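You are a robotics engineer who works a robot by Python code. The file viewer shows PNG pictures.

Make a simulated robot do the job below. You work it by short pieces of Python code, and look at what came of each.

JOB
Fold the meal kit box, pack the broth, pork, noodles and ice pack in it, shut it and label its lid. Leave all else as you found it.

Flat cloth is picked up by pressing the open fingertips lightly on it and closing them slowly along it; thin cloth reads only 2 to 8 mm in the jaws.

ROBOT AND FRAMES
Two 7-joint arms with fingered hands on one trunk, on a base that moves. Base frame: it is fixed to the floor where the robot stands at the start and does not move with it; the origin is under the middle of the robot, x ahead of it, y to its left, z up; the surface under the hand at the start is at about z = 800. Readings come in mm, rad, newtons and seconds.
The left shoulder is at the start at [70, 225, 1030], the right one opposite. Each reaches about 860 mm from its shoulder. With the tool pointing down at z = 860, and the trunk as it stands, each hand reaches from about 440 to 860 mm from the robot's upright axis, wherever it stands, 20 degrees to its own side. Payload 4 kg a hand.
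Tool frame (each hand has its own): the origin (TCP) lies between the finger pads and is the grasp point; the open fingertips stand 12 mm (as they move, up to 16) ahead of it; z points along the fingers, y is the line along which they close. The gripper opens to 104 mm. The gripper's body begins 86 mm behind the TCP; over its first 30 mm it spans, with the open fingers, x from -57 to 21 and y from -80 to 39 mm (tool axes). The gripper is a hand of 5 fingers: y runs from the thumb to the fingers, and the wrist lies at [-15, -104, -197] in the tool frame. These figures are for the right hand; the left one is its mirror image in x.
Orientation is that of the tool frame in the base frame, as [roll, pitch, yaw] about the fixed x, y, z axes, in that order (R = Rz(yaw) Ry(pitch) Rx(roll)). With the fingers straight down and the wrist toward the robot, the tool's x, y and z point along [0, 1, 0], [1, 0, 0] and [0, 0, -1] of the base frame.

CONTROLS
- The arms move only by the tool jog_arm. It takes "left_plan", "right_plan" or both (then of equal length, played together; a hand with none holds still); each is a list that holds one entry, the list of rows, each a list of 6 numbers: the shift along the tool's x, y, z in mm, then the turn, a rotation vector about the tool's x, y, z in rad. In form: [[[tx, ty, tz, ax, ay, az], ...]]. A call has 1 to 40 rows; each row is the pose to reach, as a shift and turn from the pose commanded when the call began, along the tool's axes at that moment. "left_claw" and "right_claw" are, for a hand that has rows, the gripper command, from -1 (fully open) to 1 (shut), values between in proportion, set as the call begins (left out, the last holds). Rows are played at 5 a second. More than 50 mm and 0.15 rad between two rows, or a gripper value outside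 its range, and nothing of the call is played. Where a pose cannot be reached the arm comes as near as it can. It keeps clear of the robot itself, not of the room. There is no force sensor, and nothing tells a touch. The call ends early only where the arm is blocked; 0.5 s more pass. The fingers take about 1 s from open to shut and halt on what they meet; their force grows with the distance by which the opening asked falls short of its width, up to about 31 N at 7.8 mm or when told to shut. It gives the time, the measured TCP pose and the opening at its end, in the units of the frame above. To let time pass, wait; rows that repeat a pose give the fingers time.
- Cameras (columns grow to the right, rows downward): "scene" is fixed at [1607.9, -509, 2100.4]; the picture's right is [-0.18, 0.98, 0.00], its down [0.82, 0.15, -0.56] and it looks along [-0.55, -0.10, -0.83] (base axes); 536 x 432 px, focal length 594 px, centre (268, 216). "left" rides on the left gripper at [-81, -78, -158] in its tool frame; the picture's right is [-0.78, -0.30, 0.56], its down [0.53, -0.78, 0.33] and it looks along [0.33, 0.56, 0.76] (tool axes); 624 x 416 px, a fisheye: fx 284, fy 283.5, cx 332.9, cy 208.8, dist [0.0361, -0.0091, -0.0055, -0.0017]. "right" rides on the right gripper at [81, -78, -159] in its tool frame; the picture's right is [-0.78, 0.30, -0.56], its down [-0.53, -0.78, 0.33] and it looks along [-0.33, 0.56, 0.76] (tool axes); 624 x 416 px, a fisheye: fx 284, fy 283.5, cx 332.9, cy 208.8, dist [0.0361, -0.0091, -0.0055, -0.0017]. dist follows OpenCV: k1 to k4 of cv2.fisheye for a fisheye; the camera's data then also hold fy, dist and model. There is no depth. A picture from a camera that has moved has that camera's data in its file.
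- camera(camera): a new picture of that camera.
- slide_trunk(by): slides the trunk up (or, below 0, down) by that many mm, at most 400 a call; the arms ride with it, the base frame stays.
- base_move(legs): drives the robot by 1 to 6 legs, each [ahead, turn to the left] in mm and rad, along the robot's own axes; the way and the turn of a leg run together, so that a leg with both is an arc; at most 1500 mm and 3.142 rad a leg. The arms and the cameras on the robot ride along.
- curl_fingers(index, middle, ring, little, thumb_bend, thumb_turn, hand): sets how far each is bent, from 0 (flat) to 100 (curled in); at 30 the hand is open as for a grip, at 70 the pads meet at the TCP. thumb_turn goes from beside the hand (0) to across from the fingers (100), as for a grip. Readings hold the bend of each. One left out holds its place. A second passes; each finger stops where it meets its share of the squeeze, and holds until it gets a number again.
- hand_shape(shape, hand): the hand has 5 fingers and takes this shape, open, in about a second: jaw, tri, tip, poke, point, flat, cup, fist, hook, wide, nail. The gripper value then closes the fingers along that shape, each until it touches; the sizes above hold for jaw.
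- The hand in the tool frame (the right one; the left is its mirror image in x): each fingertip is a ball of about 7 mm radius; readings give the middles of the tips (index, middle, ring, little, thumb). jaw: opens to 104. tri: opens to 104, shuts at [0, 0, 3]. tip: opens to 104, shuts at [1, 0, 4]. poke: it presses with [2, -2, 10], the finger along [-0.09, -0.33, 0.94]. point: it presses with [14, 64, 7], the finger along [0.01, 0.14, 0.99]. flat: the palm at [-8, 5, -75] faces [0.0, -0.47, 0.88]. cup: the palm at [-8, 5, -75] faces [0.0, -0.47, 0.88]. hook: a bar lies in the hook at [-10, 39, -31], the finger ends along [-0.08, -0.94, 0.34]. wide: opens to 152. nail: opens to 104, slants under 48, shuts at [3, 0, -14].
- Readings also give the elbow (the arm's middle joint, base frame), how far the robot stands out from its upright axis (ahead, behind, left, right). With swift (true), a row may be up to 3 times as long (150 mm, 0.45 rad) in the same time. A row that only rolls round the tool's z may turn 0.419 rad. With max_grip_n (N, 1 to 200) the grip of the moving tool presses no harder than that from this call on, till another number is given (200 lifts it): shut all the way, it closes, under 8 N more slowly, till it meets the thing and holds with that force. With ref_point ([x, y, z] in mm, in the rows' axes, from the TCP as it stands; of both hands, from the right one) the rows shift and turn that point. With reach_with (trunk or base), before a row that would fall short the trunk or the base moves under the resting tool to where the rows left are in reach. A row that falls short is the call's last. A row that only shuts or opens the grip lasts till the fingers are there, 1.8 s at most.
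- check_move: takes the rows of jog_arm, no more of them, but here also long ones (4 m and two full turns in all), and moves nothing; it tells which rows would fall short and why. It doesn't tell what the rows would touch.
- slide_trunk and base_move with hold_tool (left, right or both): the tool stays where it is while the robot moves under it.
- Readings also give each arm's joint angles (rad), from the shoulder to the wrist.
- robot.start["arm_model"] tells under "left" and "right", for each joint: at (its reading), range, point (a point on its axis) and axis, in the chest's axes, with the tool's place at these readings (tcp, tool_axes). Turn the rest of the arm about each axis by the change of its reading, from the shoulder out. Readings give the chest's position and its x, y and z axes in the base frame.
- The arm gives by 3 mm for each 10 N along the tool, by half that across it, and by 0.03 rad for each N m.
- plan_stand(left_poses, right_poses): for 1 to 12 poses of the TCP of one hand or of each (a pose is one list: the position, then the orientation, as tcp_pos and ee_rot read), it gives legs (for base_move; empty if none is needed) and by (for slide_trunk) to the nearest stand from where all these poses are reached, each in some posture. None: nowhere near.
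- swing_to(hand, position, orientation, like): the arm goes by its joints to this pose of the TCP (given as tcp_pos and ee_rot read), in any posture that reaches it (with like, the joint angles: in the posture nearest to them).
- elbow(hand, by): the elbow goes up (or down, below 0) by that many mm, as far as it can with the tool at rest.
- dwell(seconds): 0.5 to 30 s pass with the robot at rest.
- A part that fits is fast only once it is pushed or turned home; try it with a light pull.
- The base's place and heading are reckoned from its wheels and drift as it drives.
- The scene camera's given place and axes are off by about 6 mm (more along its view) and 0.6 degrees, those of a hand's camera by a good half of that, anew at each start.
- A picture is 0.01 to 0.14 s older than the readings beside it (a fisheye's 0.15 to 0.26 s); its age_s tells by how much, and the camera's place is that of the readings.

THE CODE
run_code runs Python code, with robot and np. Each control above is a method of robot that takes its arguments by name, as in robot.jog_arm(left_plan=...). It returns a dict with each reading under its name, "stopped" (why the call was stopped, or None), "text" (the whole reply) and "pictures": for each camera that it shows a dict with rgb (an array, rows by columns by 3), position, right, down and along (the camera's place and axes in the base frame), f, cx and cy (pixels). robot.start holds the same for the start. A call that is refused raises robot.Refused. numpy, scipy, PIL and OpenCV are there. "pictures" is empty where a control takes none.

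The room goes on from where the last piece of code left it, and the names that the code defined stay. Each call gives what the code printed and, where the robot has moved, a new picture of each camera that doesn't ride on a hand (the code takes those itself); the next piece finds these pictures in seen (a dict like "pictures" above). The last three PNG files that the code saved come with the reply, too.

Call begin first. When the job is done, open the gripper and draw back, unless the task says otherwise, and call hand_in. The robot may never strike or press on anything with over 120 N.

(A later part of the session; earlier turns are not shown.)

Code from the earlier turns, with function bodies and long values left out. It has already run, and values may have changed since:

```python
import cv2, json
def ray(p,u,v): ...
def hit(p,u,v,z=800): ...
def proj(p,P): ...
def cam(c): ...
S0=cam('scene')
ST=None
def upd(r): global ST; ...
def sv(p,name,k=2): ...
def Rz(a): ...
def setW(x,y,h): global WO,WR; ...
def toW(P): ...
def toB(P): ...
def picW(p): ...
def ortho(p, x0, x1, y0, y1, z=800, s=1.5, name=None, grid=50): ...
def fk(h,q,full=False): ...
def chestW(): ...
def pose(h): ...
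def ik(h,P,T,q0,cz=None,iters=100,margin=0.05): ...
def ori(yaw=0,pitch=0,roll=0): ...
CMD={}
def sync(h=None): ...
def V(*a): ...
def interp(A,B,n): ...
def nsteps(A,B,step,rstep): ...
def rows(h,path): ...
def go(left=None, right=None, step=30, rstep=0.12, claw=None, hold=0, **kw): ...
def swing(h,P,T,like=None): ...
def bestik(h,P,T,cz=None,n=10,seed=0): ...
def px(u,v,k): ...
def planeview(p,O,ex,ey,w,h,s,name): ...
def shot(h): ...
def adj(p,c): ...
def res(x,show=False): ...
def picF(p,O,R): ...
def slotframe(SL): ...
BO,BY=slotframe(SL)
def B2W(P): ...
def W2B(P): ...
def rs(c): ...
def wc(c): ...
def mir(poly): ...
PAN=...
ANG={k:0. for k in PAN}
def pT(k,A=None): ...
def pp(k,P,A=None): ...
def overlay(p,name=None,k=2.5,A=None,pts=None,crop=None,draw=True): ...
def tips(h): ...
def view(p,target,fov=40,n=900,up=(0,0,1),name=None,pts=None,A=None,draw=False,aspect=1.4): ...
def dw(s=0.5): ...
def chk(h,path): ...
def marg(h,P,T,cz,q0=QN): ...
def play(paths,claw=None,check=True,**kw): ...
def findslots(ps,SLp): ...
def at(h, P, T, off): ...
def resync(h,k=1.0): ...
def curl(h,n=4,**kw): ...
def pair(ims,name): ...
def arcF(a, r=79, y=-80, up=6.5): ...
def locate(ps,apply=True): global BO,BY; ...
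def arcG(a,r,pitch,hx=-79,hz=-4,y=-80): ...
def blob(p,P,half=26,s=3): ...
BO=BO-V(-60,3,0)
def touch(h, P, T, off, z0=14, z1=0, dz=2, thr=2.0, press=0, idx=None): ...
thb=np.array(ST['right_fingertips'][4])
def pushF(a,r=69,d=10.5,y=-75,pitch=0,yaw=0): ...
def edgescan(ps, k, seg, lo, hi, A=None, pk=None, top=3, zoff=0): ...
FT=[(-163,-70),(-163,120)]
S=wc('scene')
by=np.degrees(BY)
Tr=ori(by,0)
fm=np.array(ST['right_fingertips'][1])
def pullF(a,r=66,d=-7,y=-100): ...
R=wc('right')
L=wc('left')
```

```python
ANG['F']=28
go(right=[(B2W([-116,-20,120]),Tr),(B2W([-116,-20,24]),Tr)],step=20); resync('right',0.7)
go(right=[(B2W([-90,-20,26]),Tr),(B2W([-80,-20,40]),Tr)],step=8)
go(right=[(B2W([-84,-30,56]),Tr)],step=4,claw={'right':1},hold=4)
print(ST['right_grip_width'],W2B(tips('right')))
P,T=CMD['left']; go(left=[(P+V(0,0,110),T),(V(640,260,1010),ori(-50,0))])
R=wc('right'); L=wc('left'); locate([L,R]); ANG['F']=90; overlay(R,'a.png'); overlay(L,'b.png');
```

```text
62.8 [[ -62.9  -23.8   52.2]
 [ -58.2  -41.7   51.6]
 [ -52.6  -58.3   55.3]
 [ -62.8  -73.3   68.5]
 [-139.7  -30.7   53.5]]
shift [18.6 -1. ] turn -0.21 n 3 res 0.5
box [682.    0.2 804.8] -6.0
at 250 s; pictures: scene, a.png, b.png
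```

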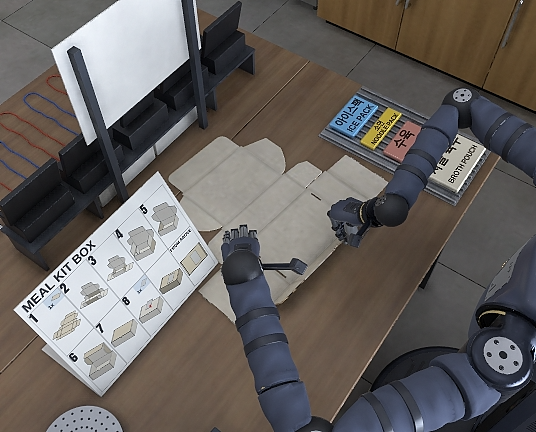

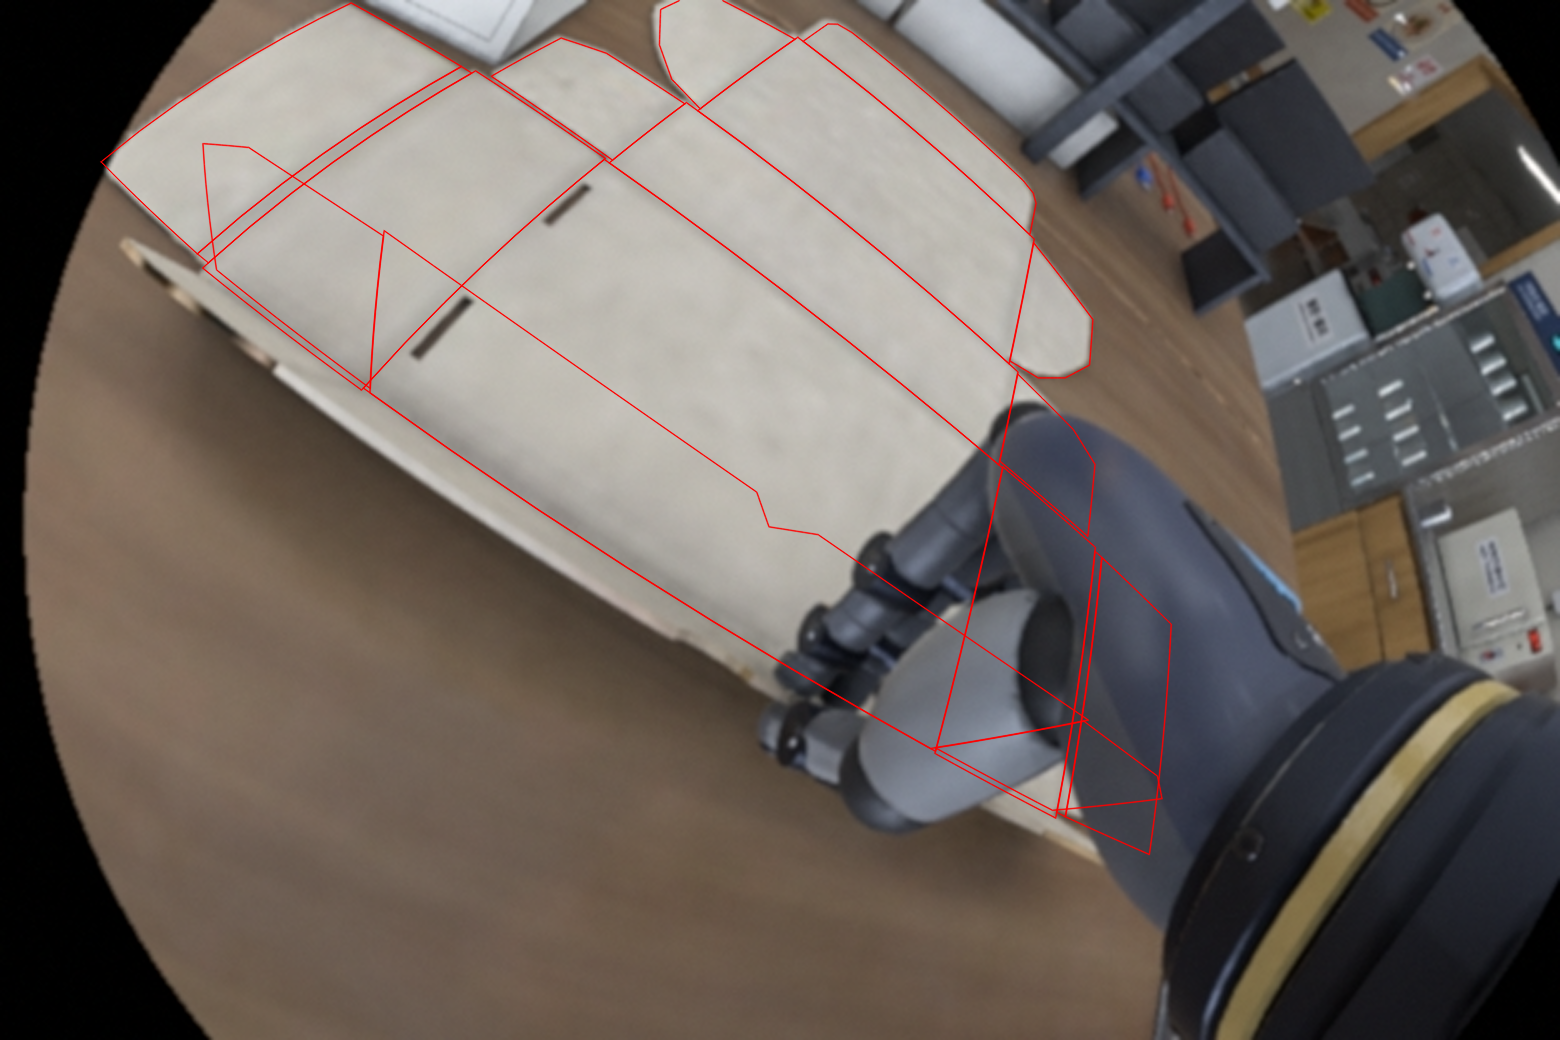

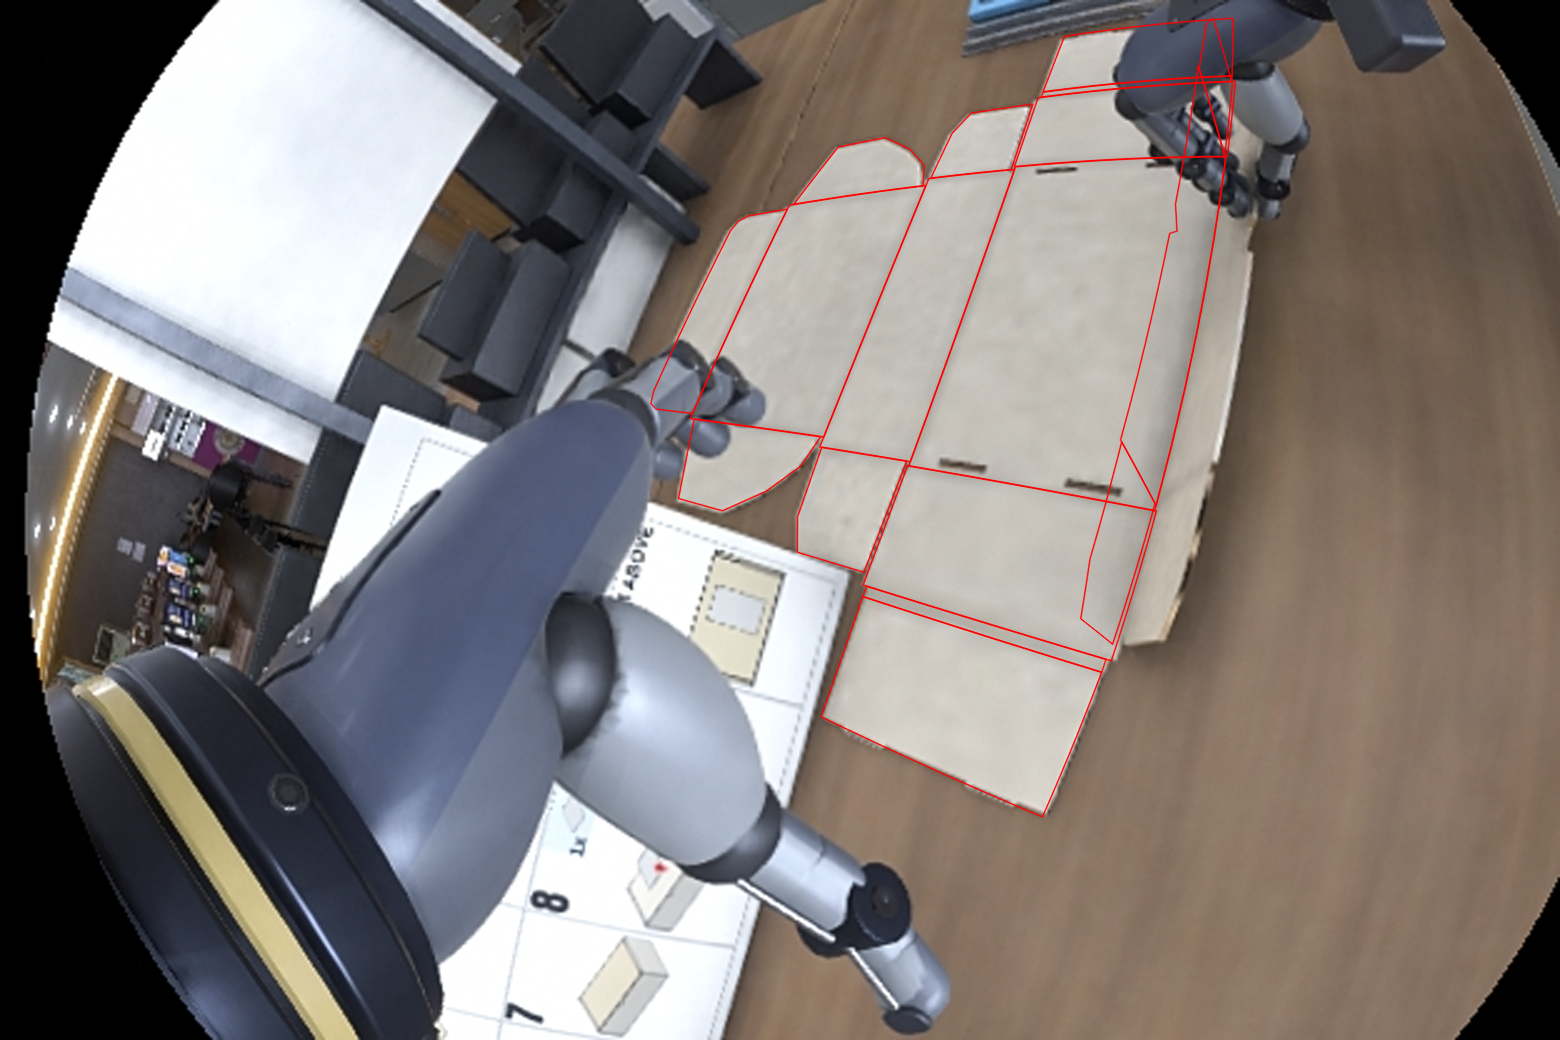

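```python
dw(0.5); print(ST['right_grip_width'],W2B(tips('right')),ST['right_bend'])
S=wc('scene')
def shift_of(p,box):
    x0,y0,x1,y1=box; a=S0['rgb'][y0:y1,x0:x1].astype(np.float32).mean(2); b=p['rgb'][y0:y1,x0:x1].astype(np.float32).mean(2)
    return np.round(cv2.phaseCorrelate(a,b)[0],2)
print('card',shift_of(S,(60,230,190,350)))
edgescan([L,R],'F',[(-163,20),(-163,120)],30,100)
```

```text
0.5 [[-111.4  -24.    61. ]
 [-108.5  -38.9   60.3]
 [-101.   -57.2   59.8]
 [ -99.2  -71.8   72. ]
 [-124.7  -28.6   58.3]] [74.0, 74.0, 72.0, 72.0, 58.0, 100.0]
card [ 0.5 -0. ]
F [(59.5, 15.0), (61.5, 5.8), (73.0, 5.4)]
F [(59.5, 15.0), (61.0, 6.1), (65.0, 4.5)]
at 250 s; pictures: scene
```

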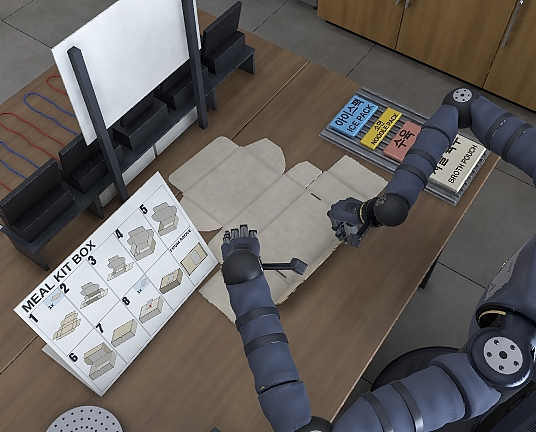

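```python
ANG['F']=60
def outline(A=None):
    o=[]
    for n in PAN:
        q=np.array(PAN[n][3],float); q=np.vstack([np.linspace(q[i],q[(i+1)%len(q)],8) for i in range(len(q))]); o.append(pp(n,q,A))
    return np.vstack(o)
def carry(hands,wps,step=12,dry=False):
    global BO,BY
    O0,Y0=BO.copy(),BY; ob=W2B(outline()); W={h:[] for h in hands}; prev=(O0[0],O0[1],np.degrees(Y0))
    for w in wps:
        for s in np.linspace(0,1,5)[1:]:
            x,y,a=np.array(prev)+(np.array(w)-prev)*s; Rn=Rz(np.radians(a)); On=V(x,y,O0[2]); o=ob@Rn.T+On
            for h in hands:
                P,T=CMD[h]; W[h].append((Rn@Rz(Y0).T@(P-O0)+On,Rn@Rz(Y0).T@T))
        dc=np.hypot(np.clip(793-o[:,0],0,None),np.clip(189-o[:,1],0,None)).min()
        print(w,'card',round(dc),'rack',round(o[:,1].min()+310)); prev=w
    if dry: return
    go(step=step,rstep=0.05,**W); BO=On; BY=np.radians(wps[-1][2])
carry(['right'],[(660,-3,-7),(570,5,-10),(555,60,-20)],dry=True)
carry(['right'],[(660,-3,-7),(570,5,-10)])
R=wc('right'); L=wc('left'); locate([L,R]); print(ST['right_grip_width']); overlay(L,'b.png');
```

```text
(660, -3, -7) card 3 rack 1
(570, 5, -10) card 38 rack 7
(555, 60, -20) card 29 rack 63
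(660, -3, -7) card 3 rack 1
(570, 5, -10) card 38 rack 7
right err [ 1.9 -0.4  3.7] 0.018
shift [ 1.7 -5.3] turn -2.11 n 5 res 1.2
box [570.7  -0.5 804.8] -12.11
1.6
at 253 s; pictures: scene, b.png
```

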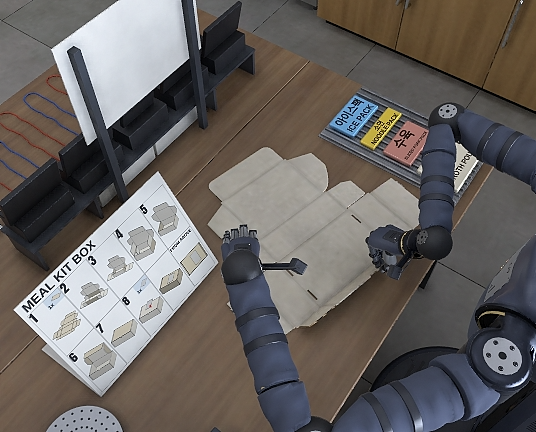

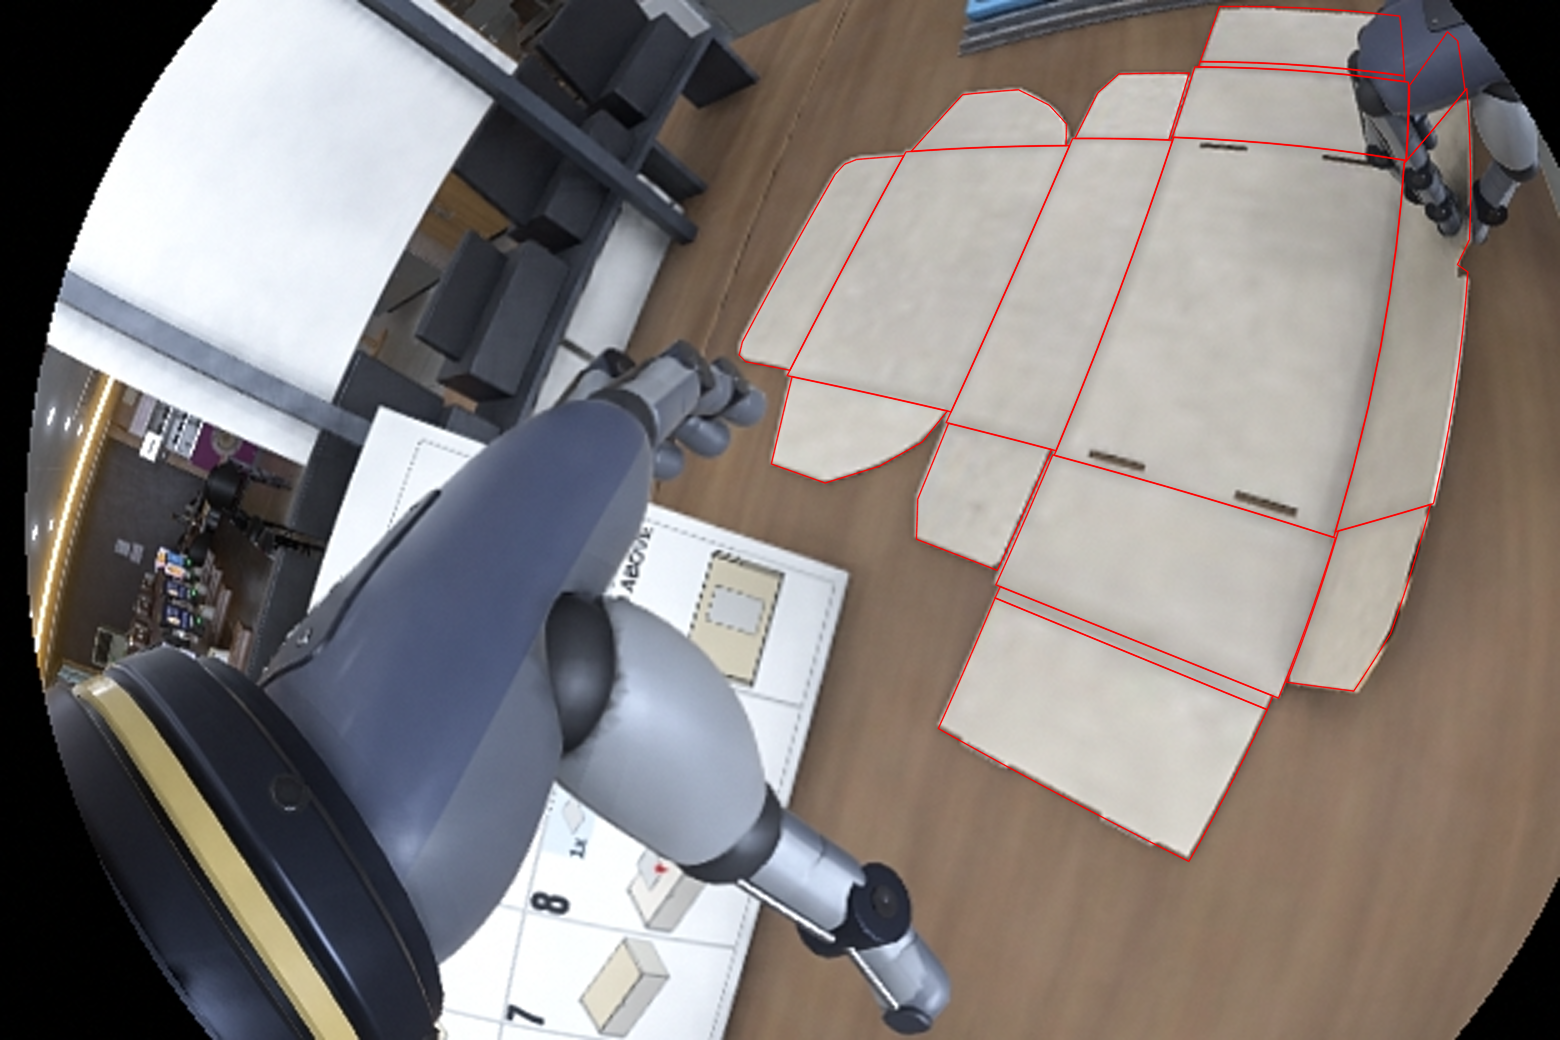

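```python
P,T=CMD['right']; go(right=(P+V(0,0,4),T)); print(ST['right_joint angles'])
try:
    carry(['right'],[(560,55,-19)])
except RuntimeError as e: print(e)
R=wc('right'); L=wc('left'); locate([L,R]); print(ST['right_grip_width'],ST['right_joint angles']); overlay(L,'b.png');
```

```text
[1.442, 0.246, -1.84, 2.248, 0.752, -1.81, 2.19]
(560, 55, -19) card 27 rack 57
shift [-9.6 -5.4] turn -2.24 n 5 res 1.0
box [549.1  53.  804.8] -21.24
2.2 [1.47, -0.031, -1.817, 2.042, 0.92, -1.881, 2.361]
at 256 s; pictures: scene, b.png
```

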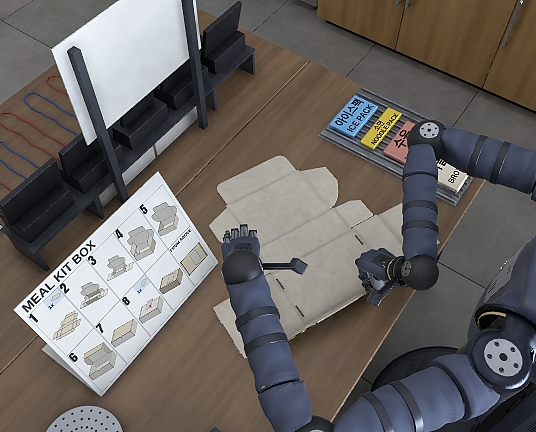

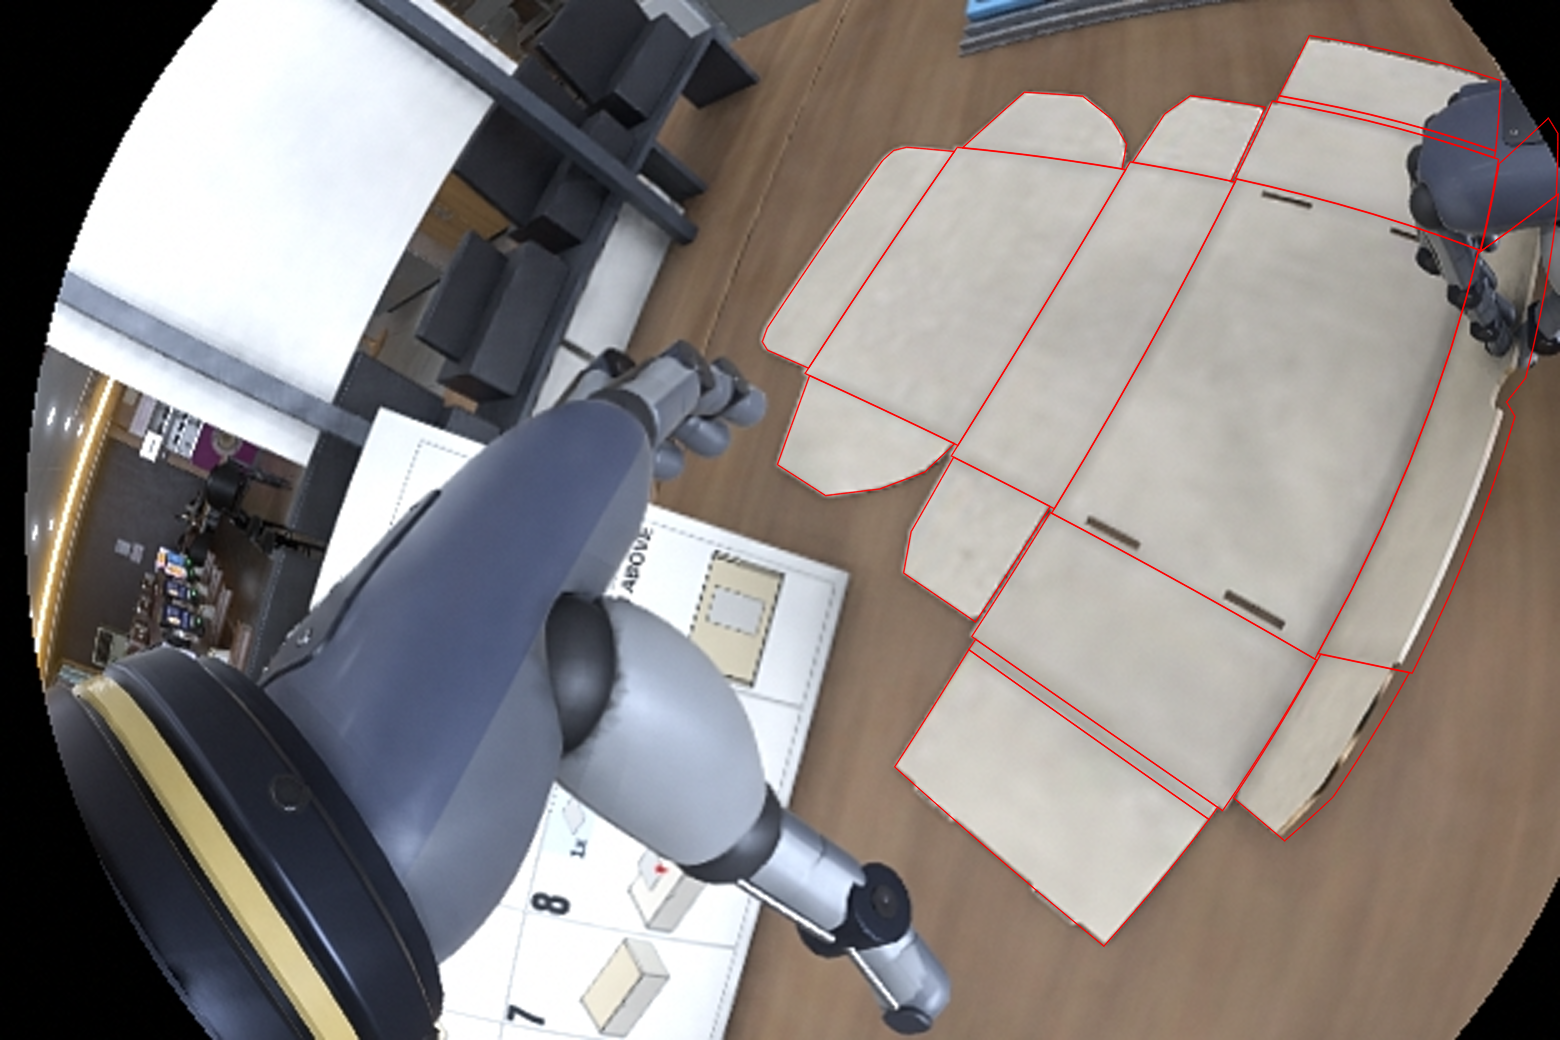

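```python
go(right=(None,None),claw={'right':-1},hold=7)
P,T=CMD['right']; go(right=[(P+V(0,0,70),T),(V(580,-220,960),ori(40,0))])
def nailthumb(h):
    upd(robot.hand_shape(shape='nail',hand=h)); go(**{h:(None,None)},claw={h:0.3},hold=7); curl(h,index=92); dw(0.5)
    print(ST[h+'_fingertips']); return np.array(ST[h+'_fingertips'][4])
thb=nailthumb('right')
upd(robot.hand_shape(shape='jaw',hand='left')); dw(1)
R=wc('right'); L=wc('left'); locate([L,R]); edgescan([L,R],'F',FT,20,80)
by=np.degrees(BY); ft=np.array(ST['left_fingertips']); midL=(ft[1]+ft[4])/2
Th=ori(by,0)
go(left=[(V(680,100,960),ori(-30,0)),at('left',B2W([245,0,50]),Th,midL)])
zh=touch('left',(245,0),Th,midL,z0=10,z1=-8,dz=3,thr=4.5)
print(ST['left_joint angles'])
```

```text
[[4.4, -15.0, -42.9], [-9.0, -3.9, -46.4], [-25.0, -7.1, -55.8], [-36.2, -8.9, -62.4], [0.9, -26.1, -15.0]]
shift [2.1 1.2] turn 0.18 n 8 res 2.3
box [551.5  53.4 804.8] -21.06
F [(52.0, 13.1), (54.0, 8.9), (56.5, 2.0)]
F [(53.5, 12.3), (60.0, 2.4), (64.5, 1.2)]
10 lag 0.6 tips z [10.2  9.4 12.9 31.2 11.8]
7 lag 0.2 tips z [ 6.8  6.   9.5 27.7  8.4]
4 lag 2.2 tips z [ 6.1  5.3  8.8 27.1  7. ]
left err [1.4 0.6 5.3] 0.015
1 lag 5.3 tips z [ 6.8  4.6  9.4 27.6  6.6]
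[1.342, 0.08, -1.688, 0.935, 1.026, -0.784, 0.74]
at 282 s; pictures: scene
```

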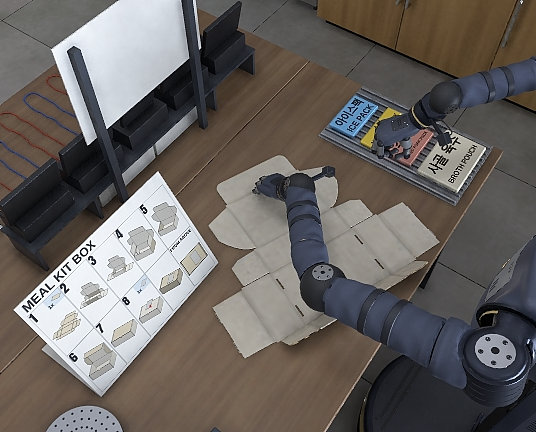

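```python
def nail_in(h,E,yawb,tb,adv=5):
    u=V(np.cos(np.radians(yawb)),np.sin(np.radians(yawb)),0); T=ori(np.degrees(BY)+yawb,0); E=V(*E,0)
    go(**{h:[at(h,B2W(E-17*u+V(0,0,70)),T,tb),at(h,B2W(E-17*u+V(0,0,16)),T,tb)]},step=20); resync(h,0.7)
    for z in [7,4,1,-2,-5]:
        go(**{h:at(h,B2W(E-17*u+V(0,0,z)),T,tb)},hold=1); t=W2B(tips(h))[4]; print(z,t)
        if t[2]-z>2.2: break
    zt=t[2]; z=zt-3.2
    for s in [-6,1,adv]:
        go(**{h:at(h,B2W(E+s*u+V(0,0,z)),T,tb)},step=10,hold=1); t=W2B(tips(h))[4]; print('s',s,'thumb at',round((t-E)@u,1),t)
    return zt
def nail_arc(h,E,yawb,tb,w,zt,a,r,pitch):
    u=V(np.cos(np.radians(yawb)),np.sin(np.radians(yawb)),0); H=V(*E,zt-6)+(w+3)*u; a=np.radians(a)
    return at(h,B2W(H-r*np.cos(a)*u+V(0,0,r*np.sin(a))),ori(np.degrees(BY)+yawb,pitch),tb+V(0,0,6))
go(right=(B2W([265,-200,140]),ori(by+90,0)))
zt=nail_in('right',(265,-190),90,thb)
go(right=[nail_arc('right',(265,-190),90,thb,72,zt,a,72-2.5-a/20,-0.4*a) for a in range(0,26,5)],step=4)
print(W2B(tips('right'))[4],ST['right_fingertips'][4])
ANG['F']=54
R=wc('right'); L=wc('left'); overlay(R,'a.png',A={**ANG,'wR':25}); overlay(L,'b.png',A={**ANG,'wR':25});
```

```text
7 [ 264.2 -206.4    5.5]
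4 [ 264.7 -206.9    3.6]
1 [ 265.  -205.6    3. ]
right err [ 0.8 -0.4  5.8] 0.005
-2 [ 265.1 -206.9    5.1]
s -6 thumb at -4.9 [ 265.8 -194.9    3.7]
right err [ 0.4 -3.2  0.3] 0.005
s 1 thumb at -3.5 [ 265.7 -193.5    2. ]
s 5 thumb at 1.7 [ 265.4 -188.3    3.5]
[ 264.6 -177.6   34.2] [2.0, -26.6, -14.7]
at 294 s; pictures: scene, a.png, b.png
```

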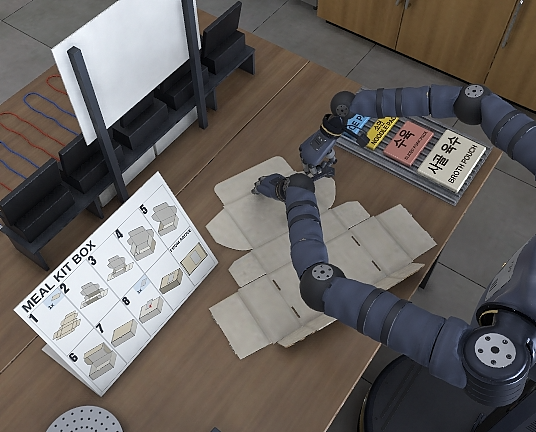

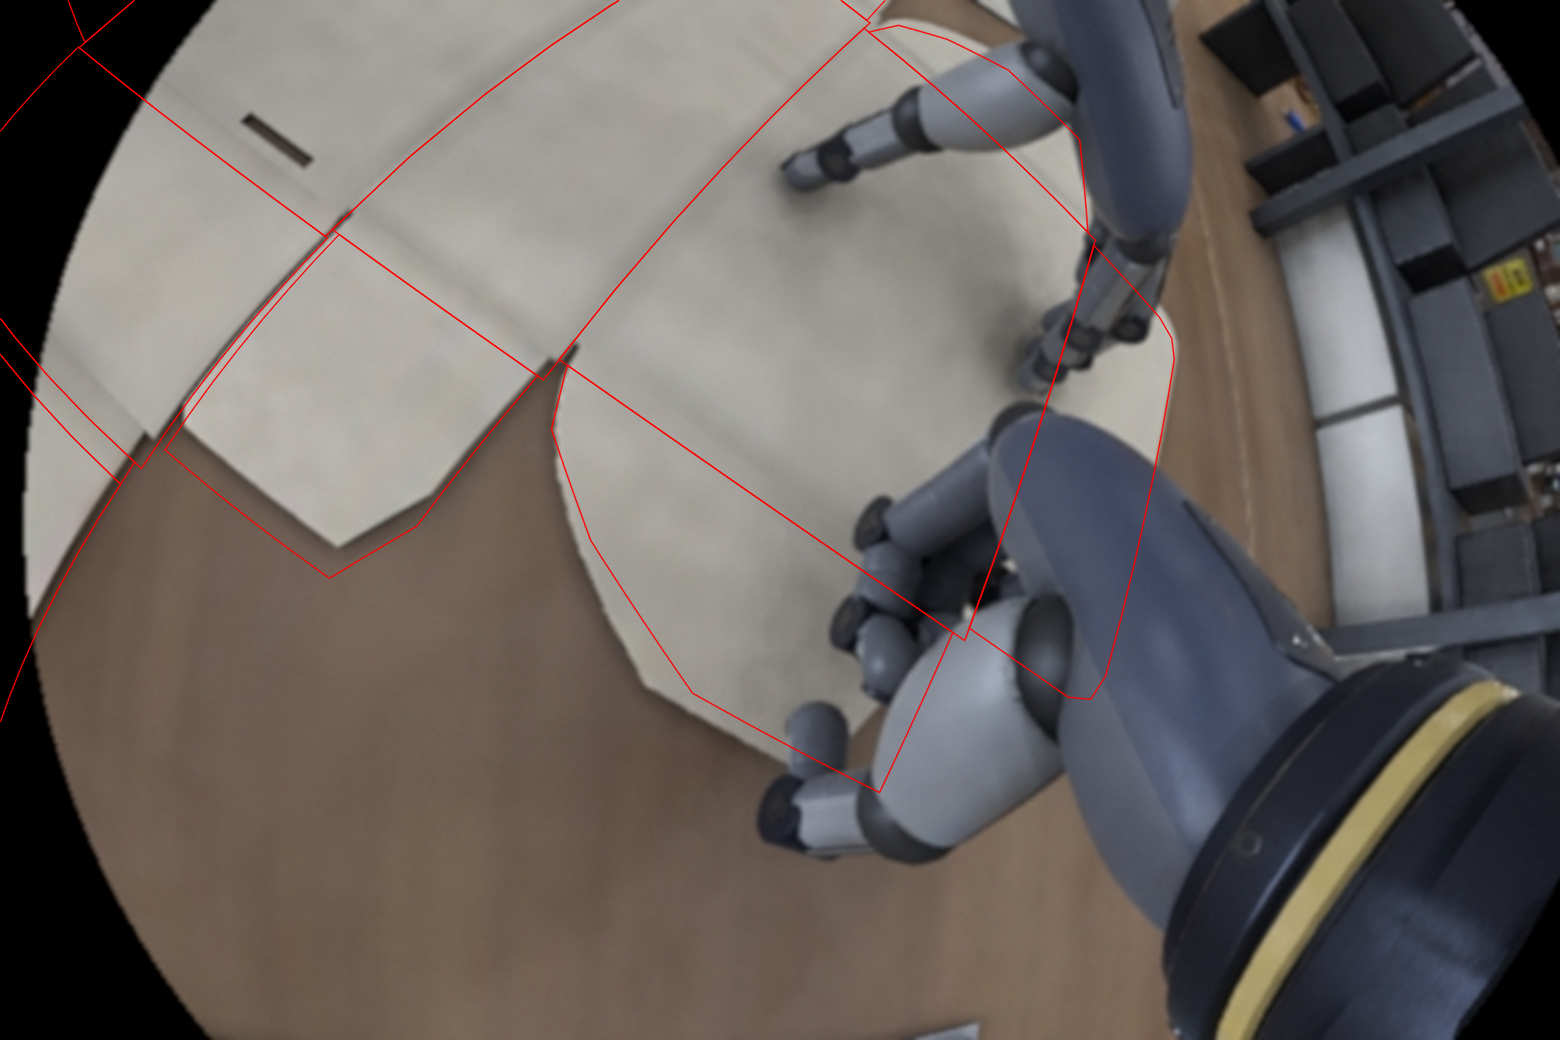

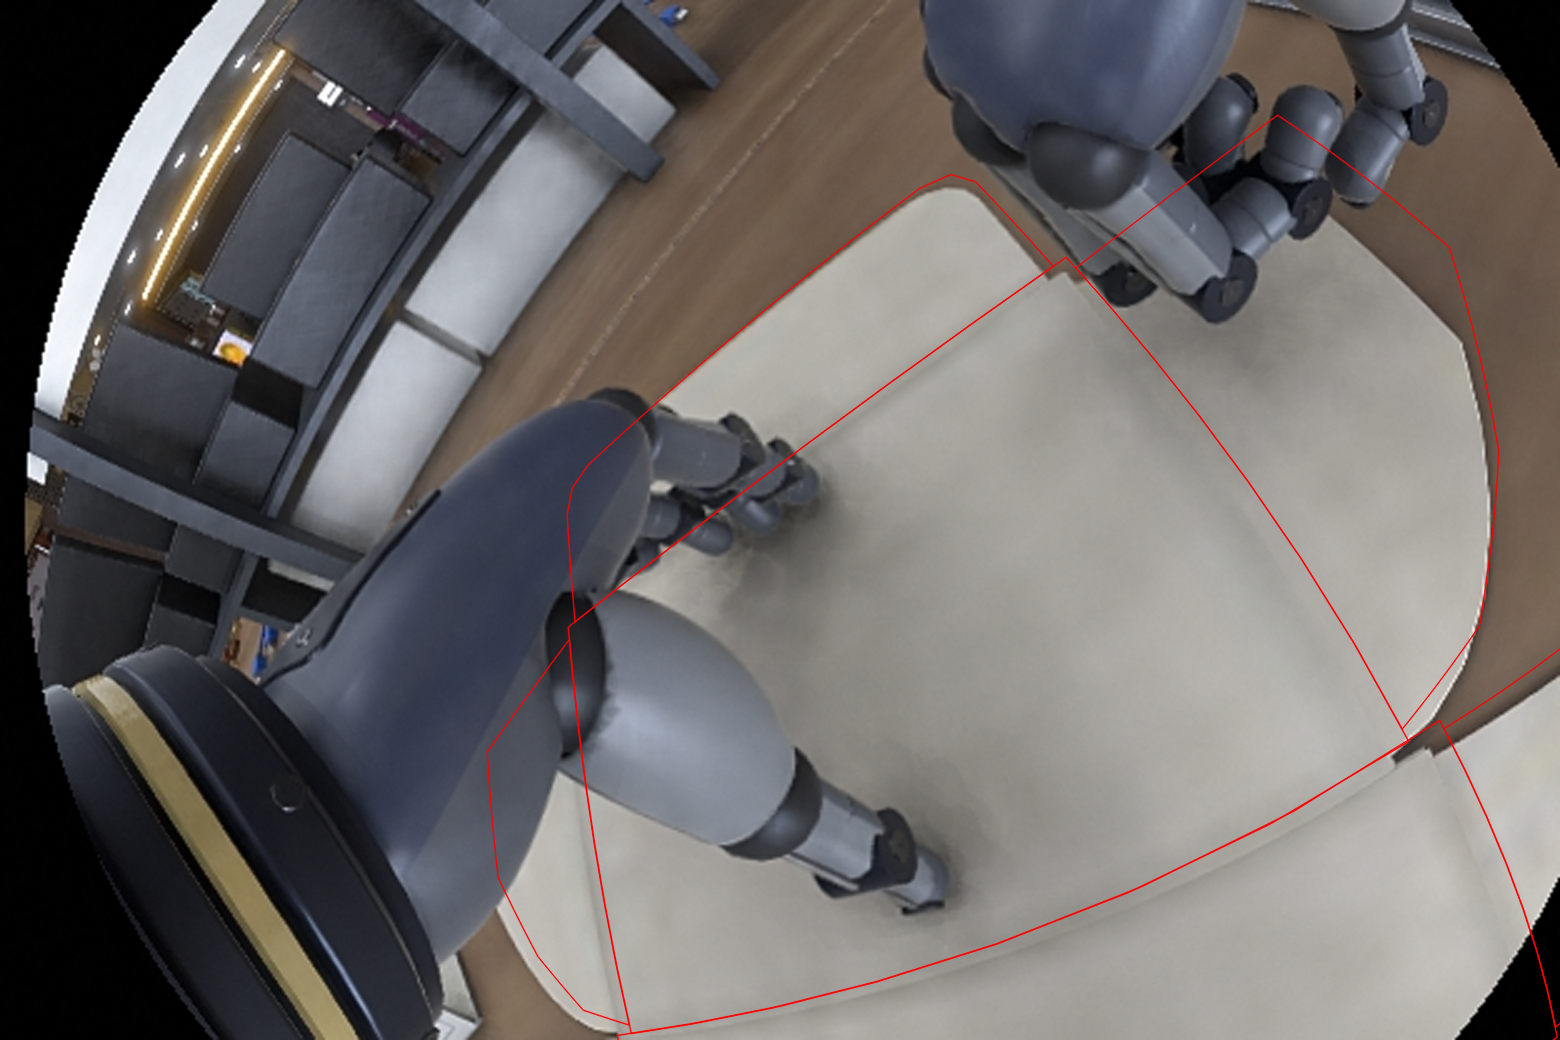

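```python
go(right=(B2W([230,-260,140]),ori(by+90,0)))
P,T=CMD['left']; go(left=(P+V(0,0,60),T))
go(left=(V(700,190,930),ori(-40,35)))
L=wc('left'); c=L['position']; d=ray(L,470,200); print(c,d)
tgt=c+d*135; print(tgt)
side=np.degrees(np.arctan2(d[1],d[0]))+90
print(side)
try:
    go(right=[at('right',tgt+V(0,-80,30),ori(side,0),thb),at('right',tgt,ori(side,0),thb)])
except RuntimeError as e: print(e)
dw(0.5); L=wc('left'); overlay(L,'a.png',draw=False,pts=tips('right')); view(L,tips('right')[4],28,name='b.png',pts=tips('right')); print(np.linalg.norm(tips('right')[4]-L['position']))
```

```text
[ 526.1  221.3 1012.7] [ 0.6 -0.6 -0.5]
[608.2 141.9 940.6]
45.95091832129043
136.43756209916603
at 303 s; pictures: scene, a.png, b.png
```

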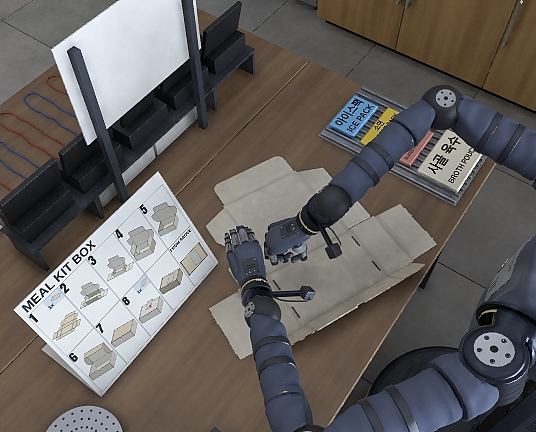

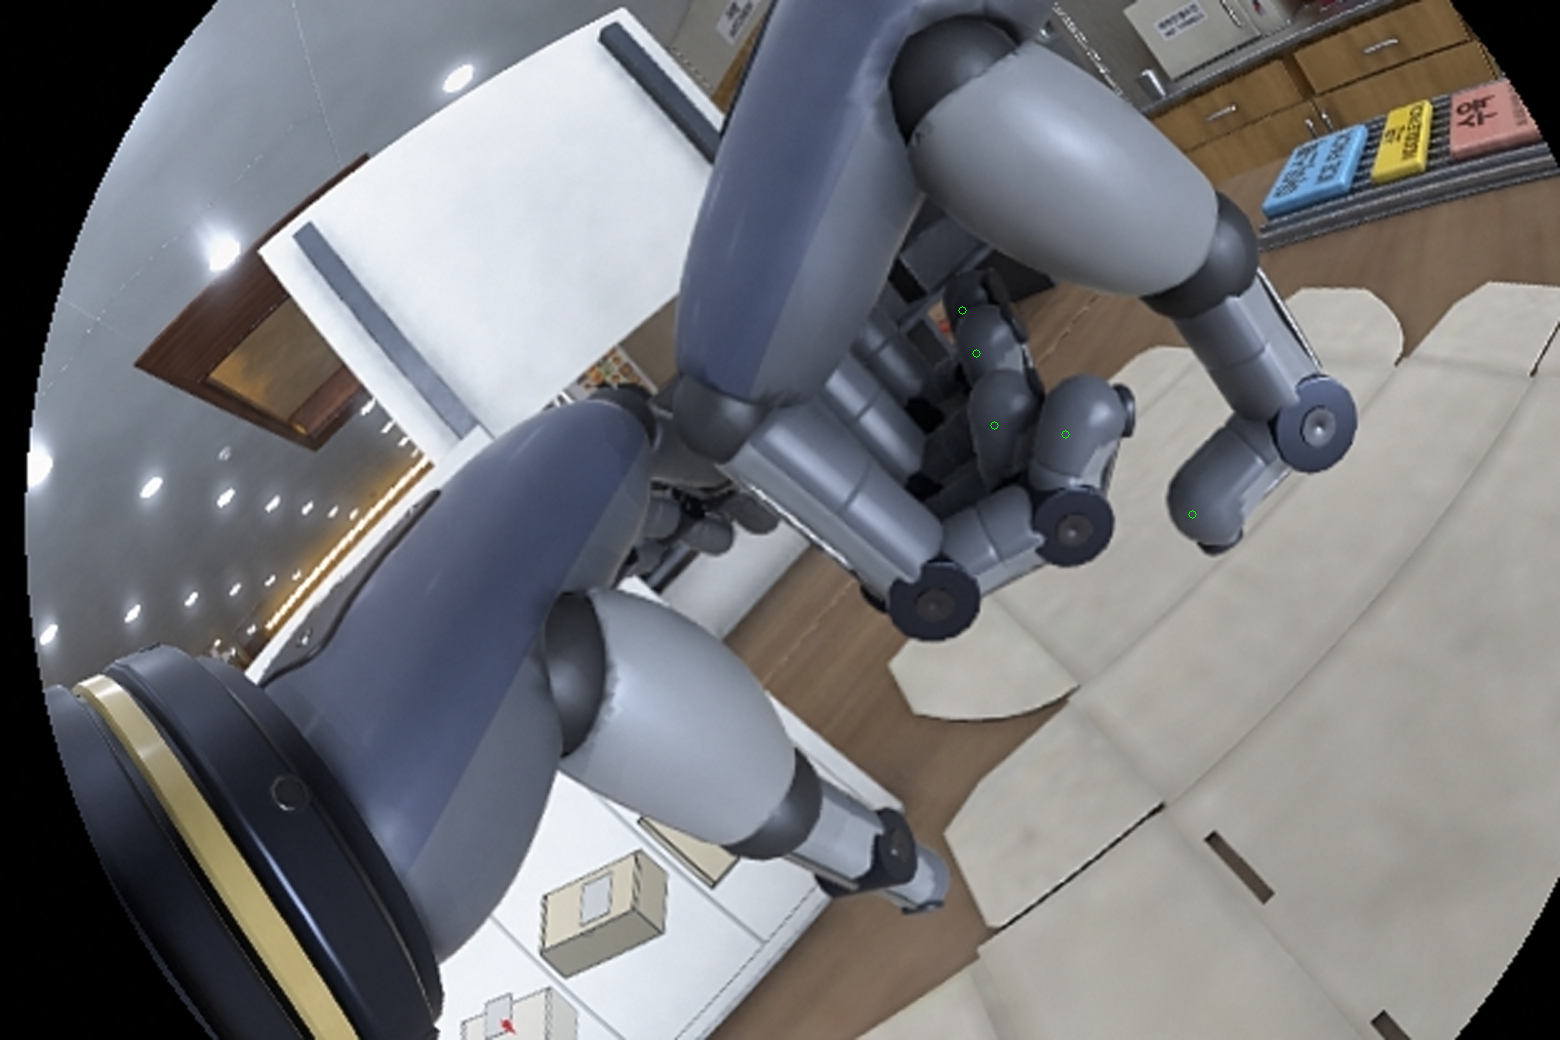

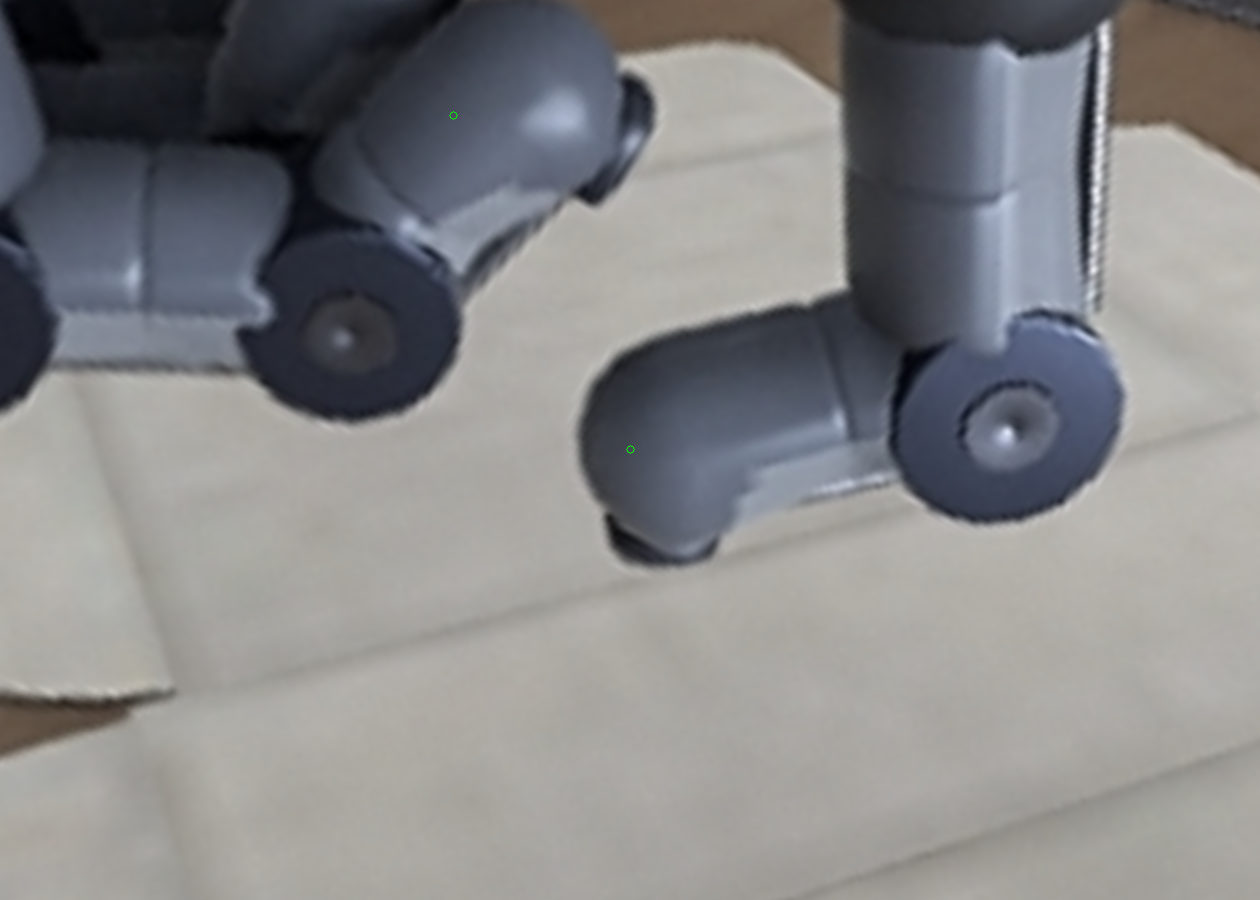

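```python
go(right=[at('right',tgt+V(0,-150,20),ori(side,0),thb),(V(600,-200,960),ori(40,0))])
go(left=(V(660,200,980),ori(-30,0)))
R=wc('right'); L=wc('left'); locate([L,R]); by=np.degrees(BY); Th=ori(by,0)
go(left=[at('left',B2W([245,10,50]),Th,midL),at('left',B2W([245,10,20]),Th,midL)]); resync('left',0.7)
go(left=at('left',B2W([245,10,-2]),Th,midL),step=6,hold=1)
def nail_in(h,E,yawb,tb,adv=6,pitch=8,press=4):
    u=V(np.cos(np.radians(yawb)),np.sin(np.radians(yawb)),0); T=ori(np.degrees(BY)+yawb,pitch); E=V(*E,0)
    go(**{h:[at(h,B2W(E-17*u+V(0,0,70)),T,tb),at(h,B2W(E-17*u+V(0,0,16)),T,tb)]},step=20); resync(h,0.7)
    zs=[]
    for z in [5,2,-1,-4]:
        go(**{h:at(h,B2W(E-17*u+V(0,0,z)),T,tb)},hold=1); t=W2B(tips(h))[4]; print(z,t); zs.append(t[2])
        if t[2]-z>2.2: break
    zt=np.mean(zs[-2:]); z=zt-press
    for s in [-6,2,adv]:
        go(**{h:at(h,B2W(E+s*u+V(0,0,z)),T,tb)},step=10,hold=1); t=W2B(tips(h))[4]; print('s',s,'thumb at',round((t-E)@u,1),t,ST[h+'_fingertips'][4])
    return zt
go(right=(B2W([265,-200,140]),ori(by+90,0)))
zt=nail_in('right',(265,-190),90,thb)
go(right=[nail_arc('right',(265,-190),90,thb,72,zt,a,72-3.5-a/6,8-0.2*a) for a in range(0,16,3)],step=3)
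print(W2B(tips('right'))[4],ST['right_fingertips'][4])
R=wc('right'); L=wc('left'); overlay(R,'a.png',A={**ANG,'wR':15}); overlay(L,'b.png',A={**ANG,'wR':15});
```

```text
shift [-1.4 10.1] turn -0.26 n 7 res 2.6
box [553.8  63.3 804.8] -21.32
left err [-1.  -0.   7.7] 0.02
right err [-4.7  1.4 -0. ] 0.007
5 [ 263.9 -207.4    4.8]
2 [ 264.8 -207.9    2.5]
right err [-0.4 -1.3  2.9] 0.008
-1 [ 264.8 -208.5    2.8]
right err [ 0.6 -1.5  3.6] 0.005
s -6 thumb at -7.4 [ 265.8 -197.4    3.3] [1.2, -26.2, -15.9]
right err [-0.1 -4.8  4.3] 0.012
s 2 thumb at -4.9 [ 265.  -194.9    2.8] [2.3, -28.6, -14.9]
right err [ 0.7 -5.6  3.7] 0.012
s 6 thumb at -1.3 [ 266.1 -191.3    2.3] [2.3, -28.6, -14.9]
right err [-0.7 -5.3 -3.1] 0.003
[ 265.5 -186.9   14.9] [1.6, -28.7, -13.5]
at 326 s; pictures: scene, a.png, b.png
```

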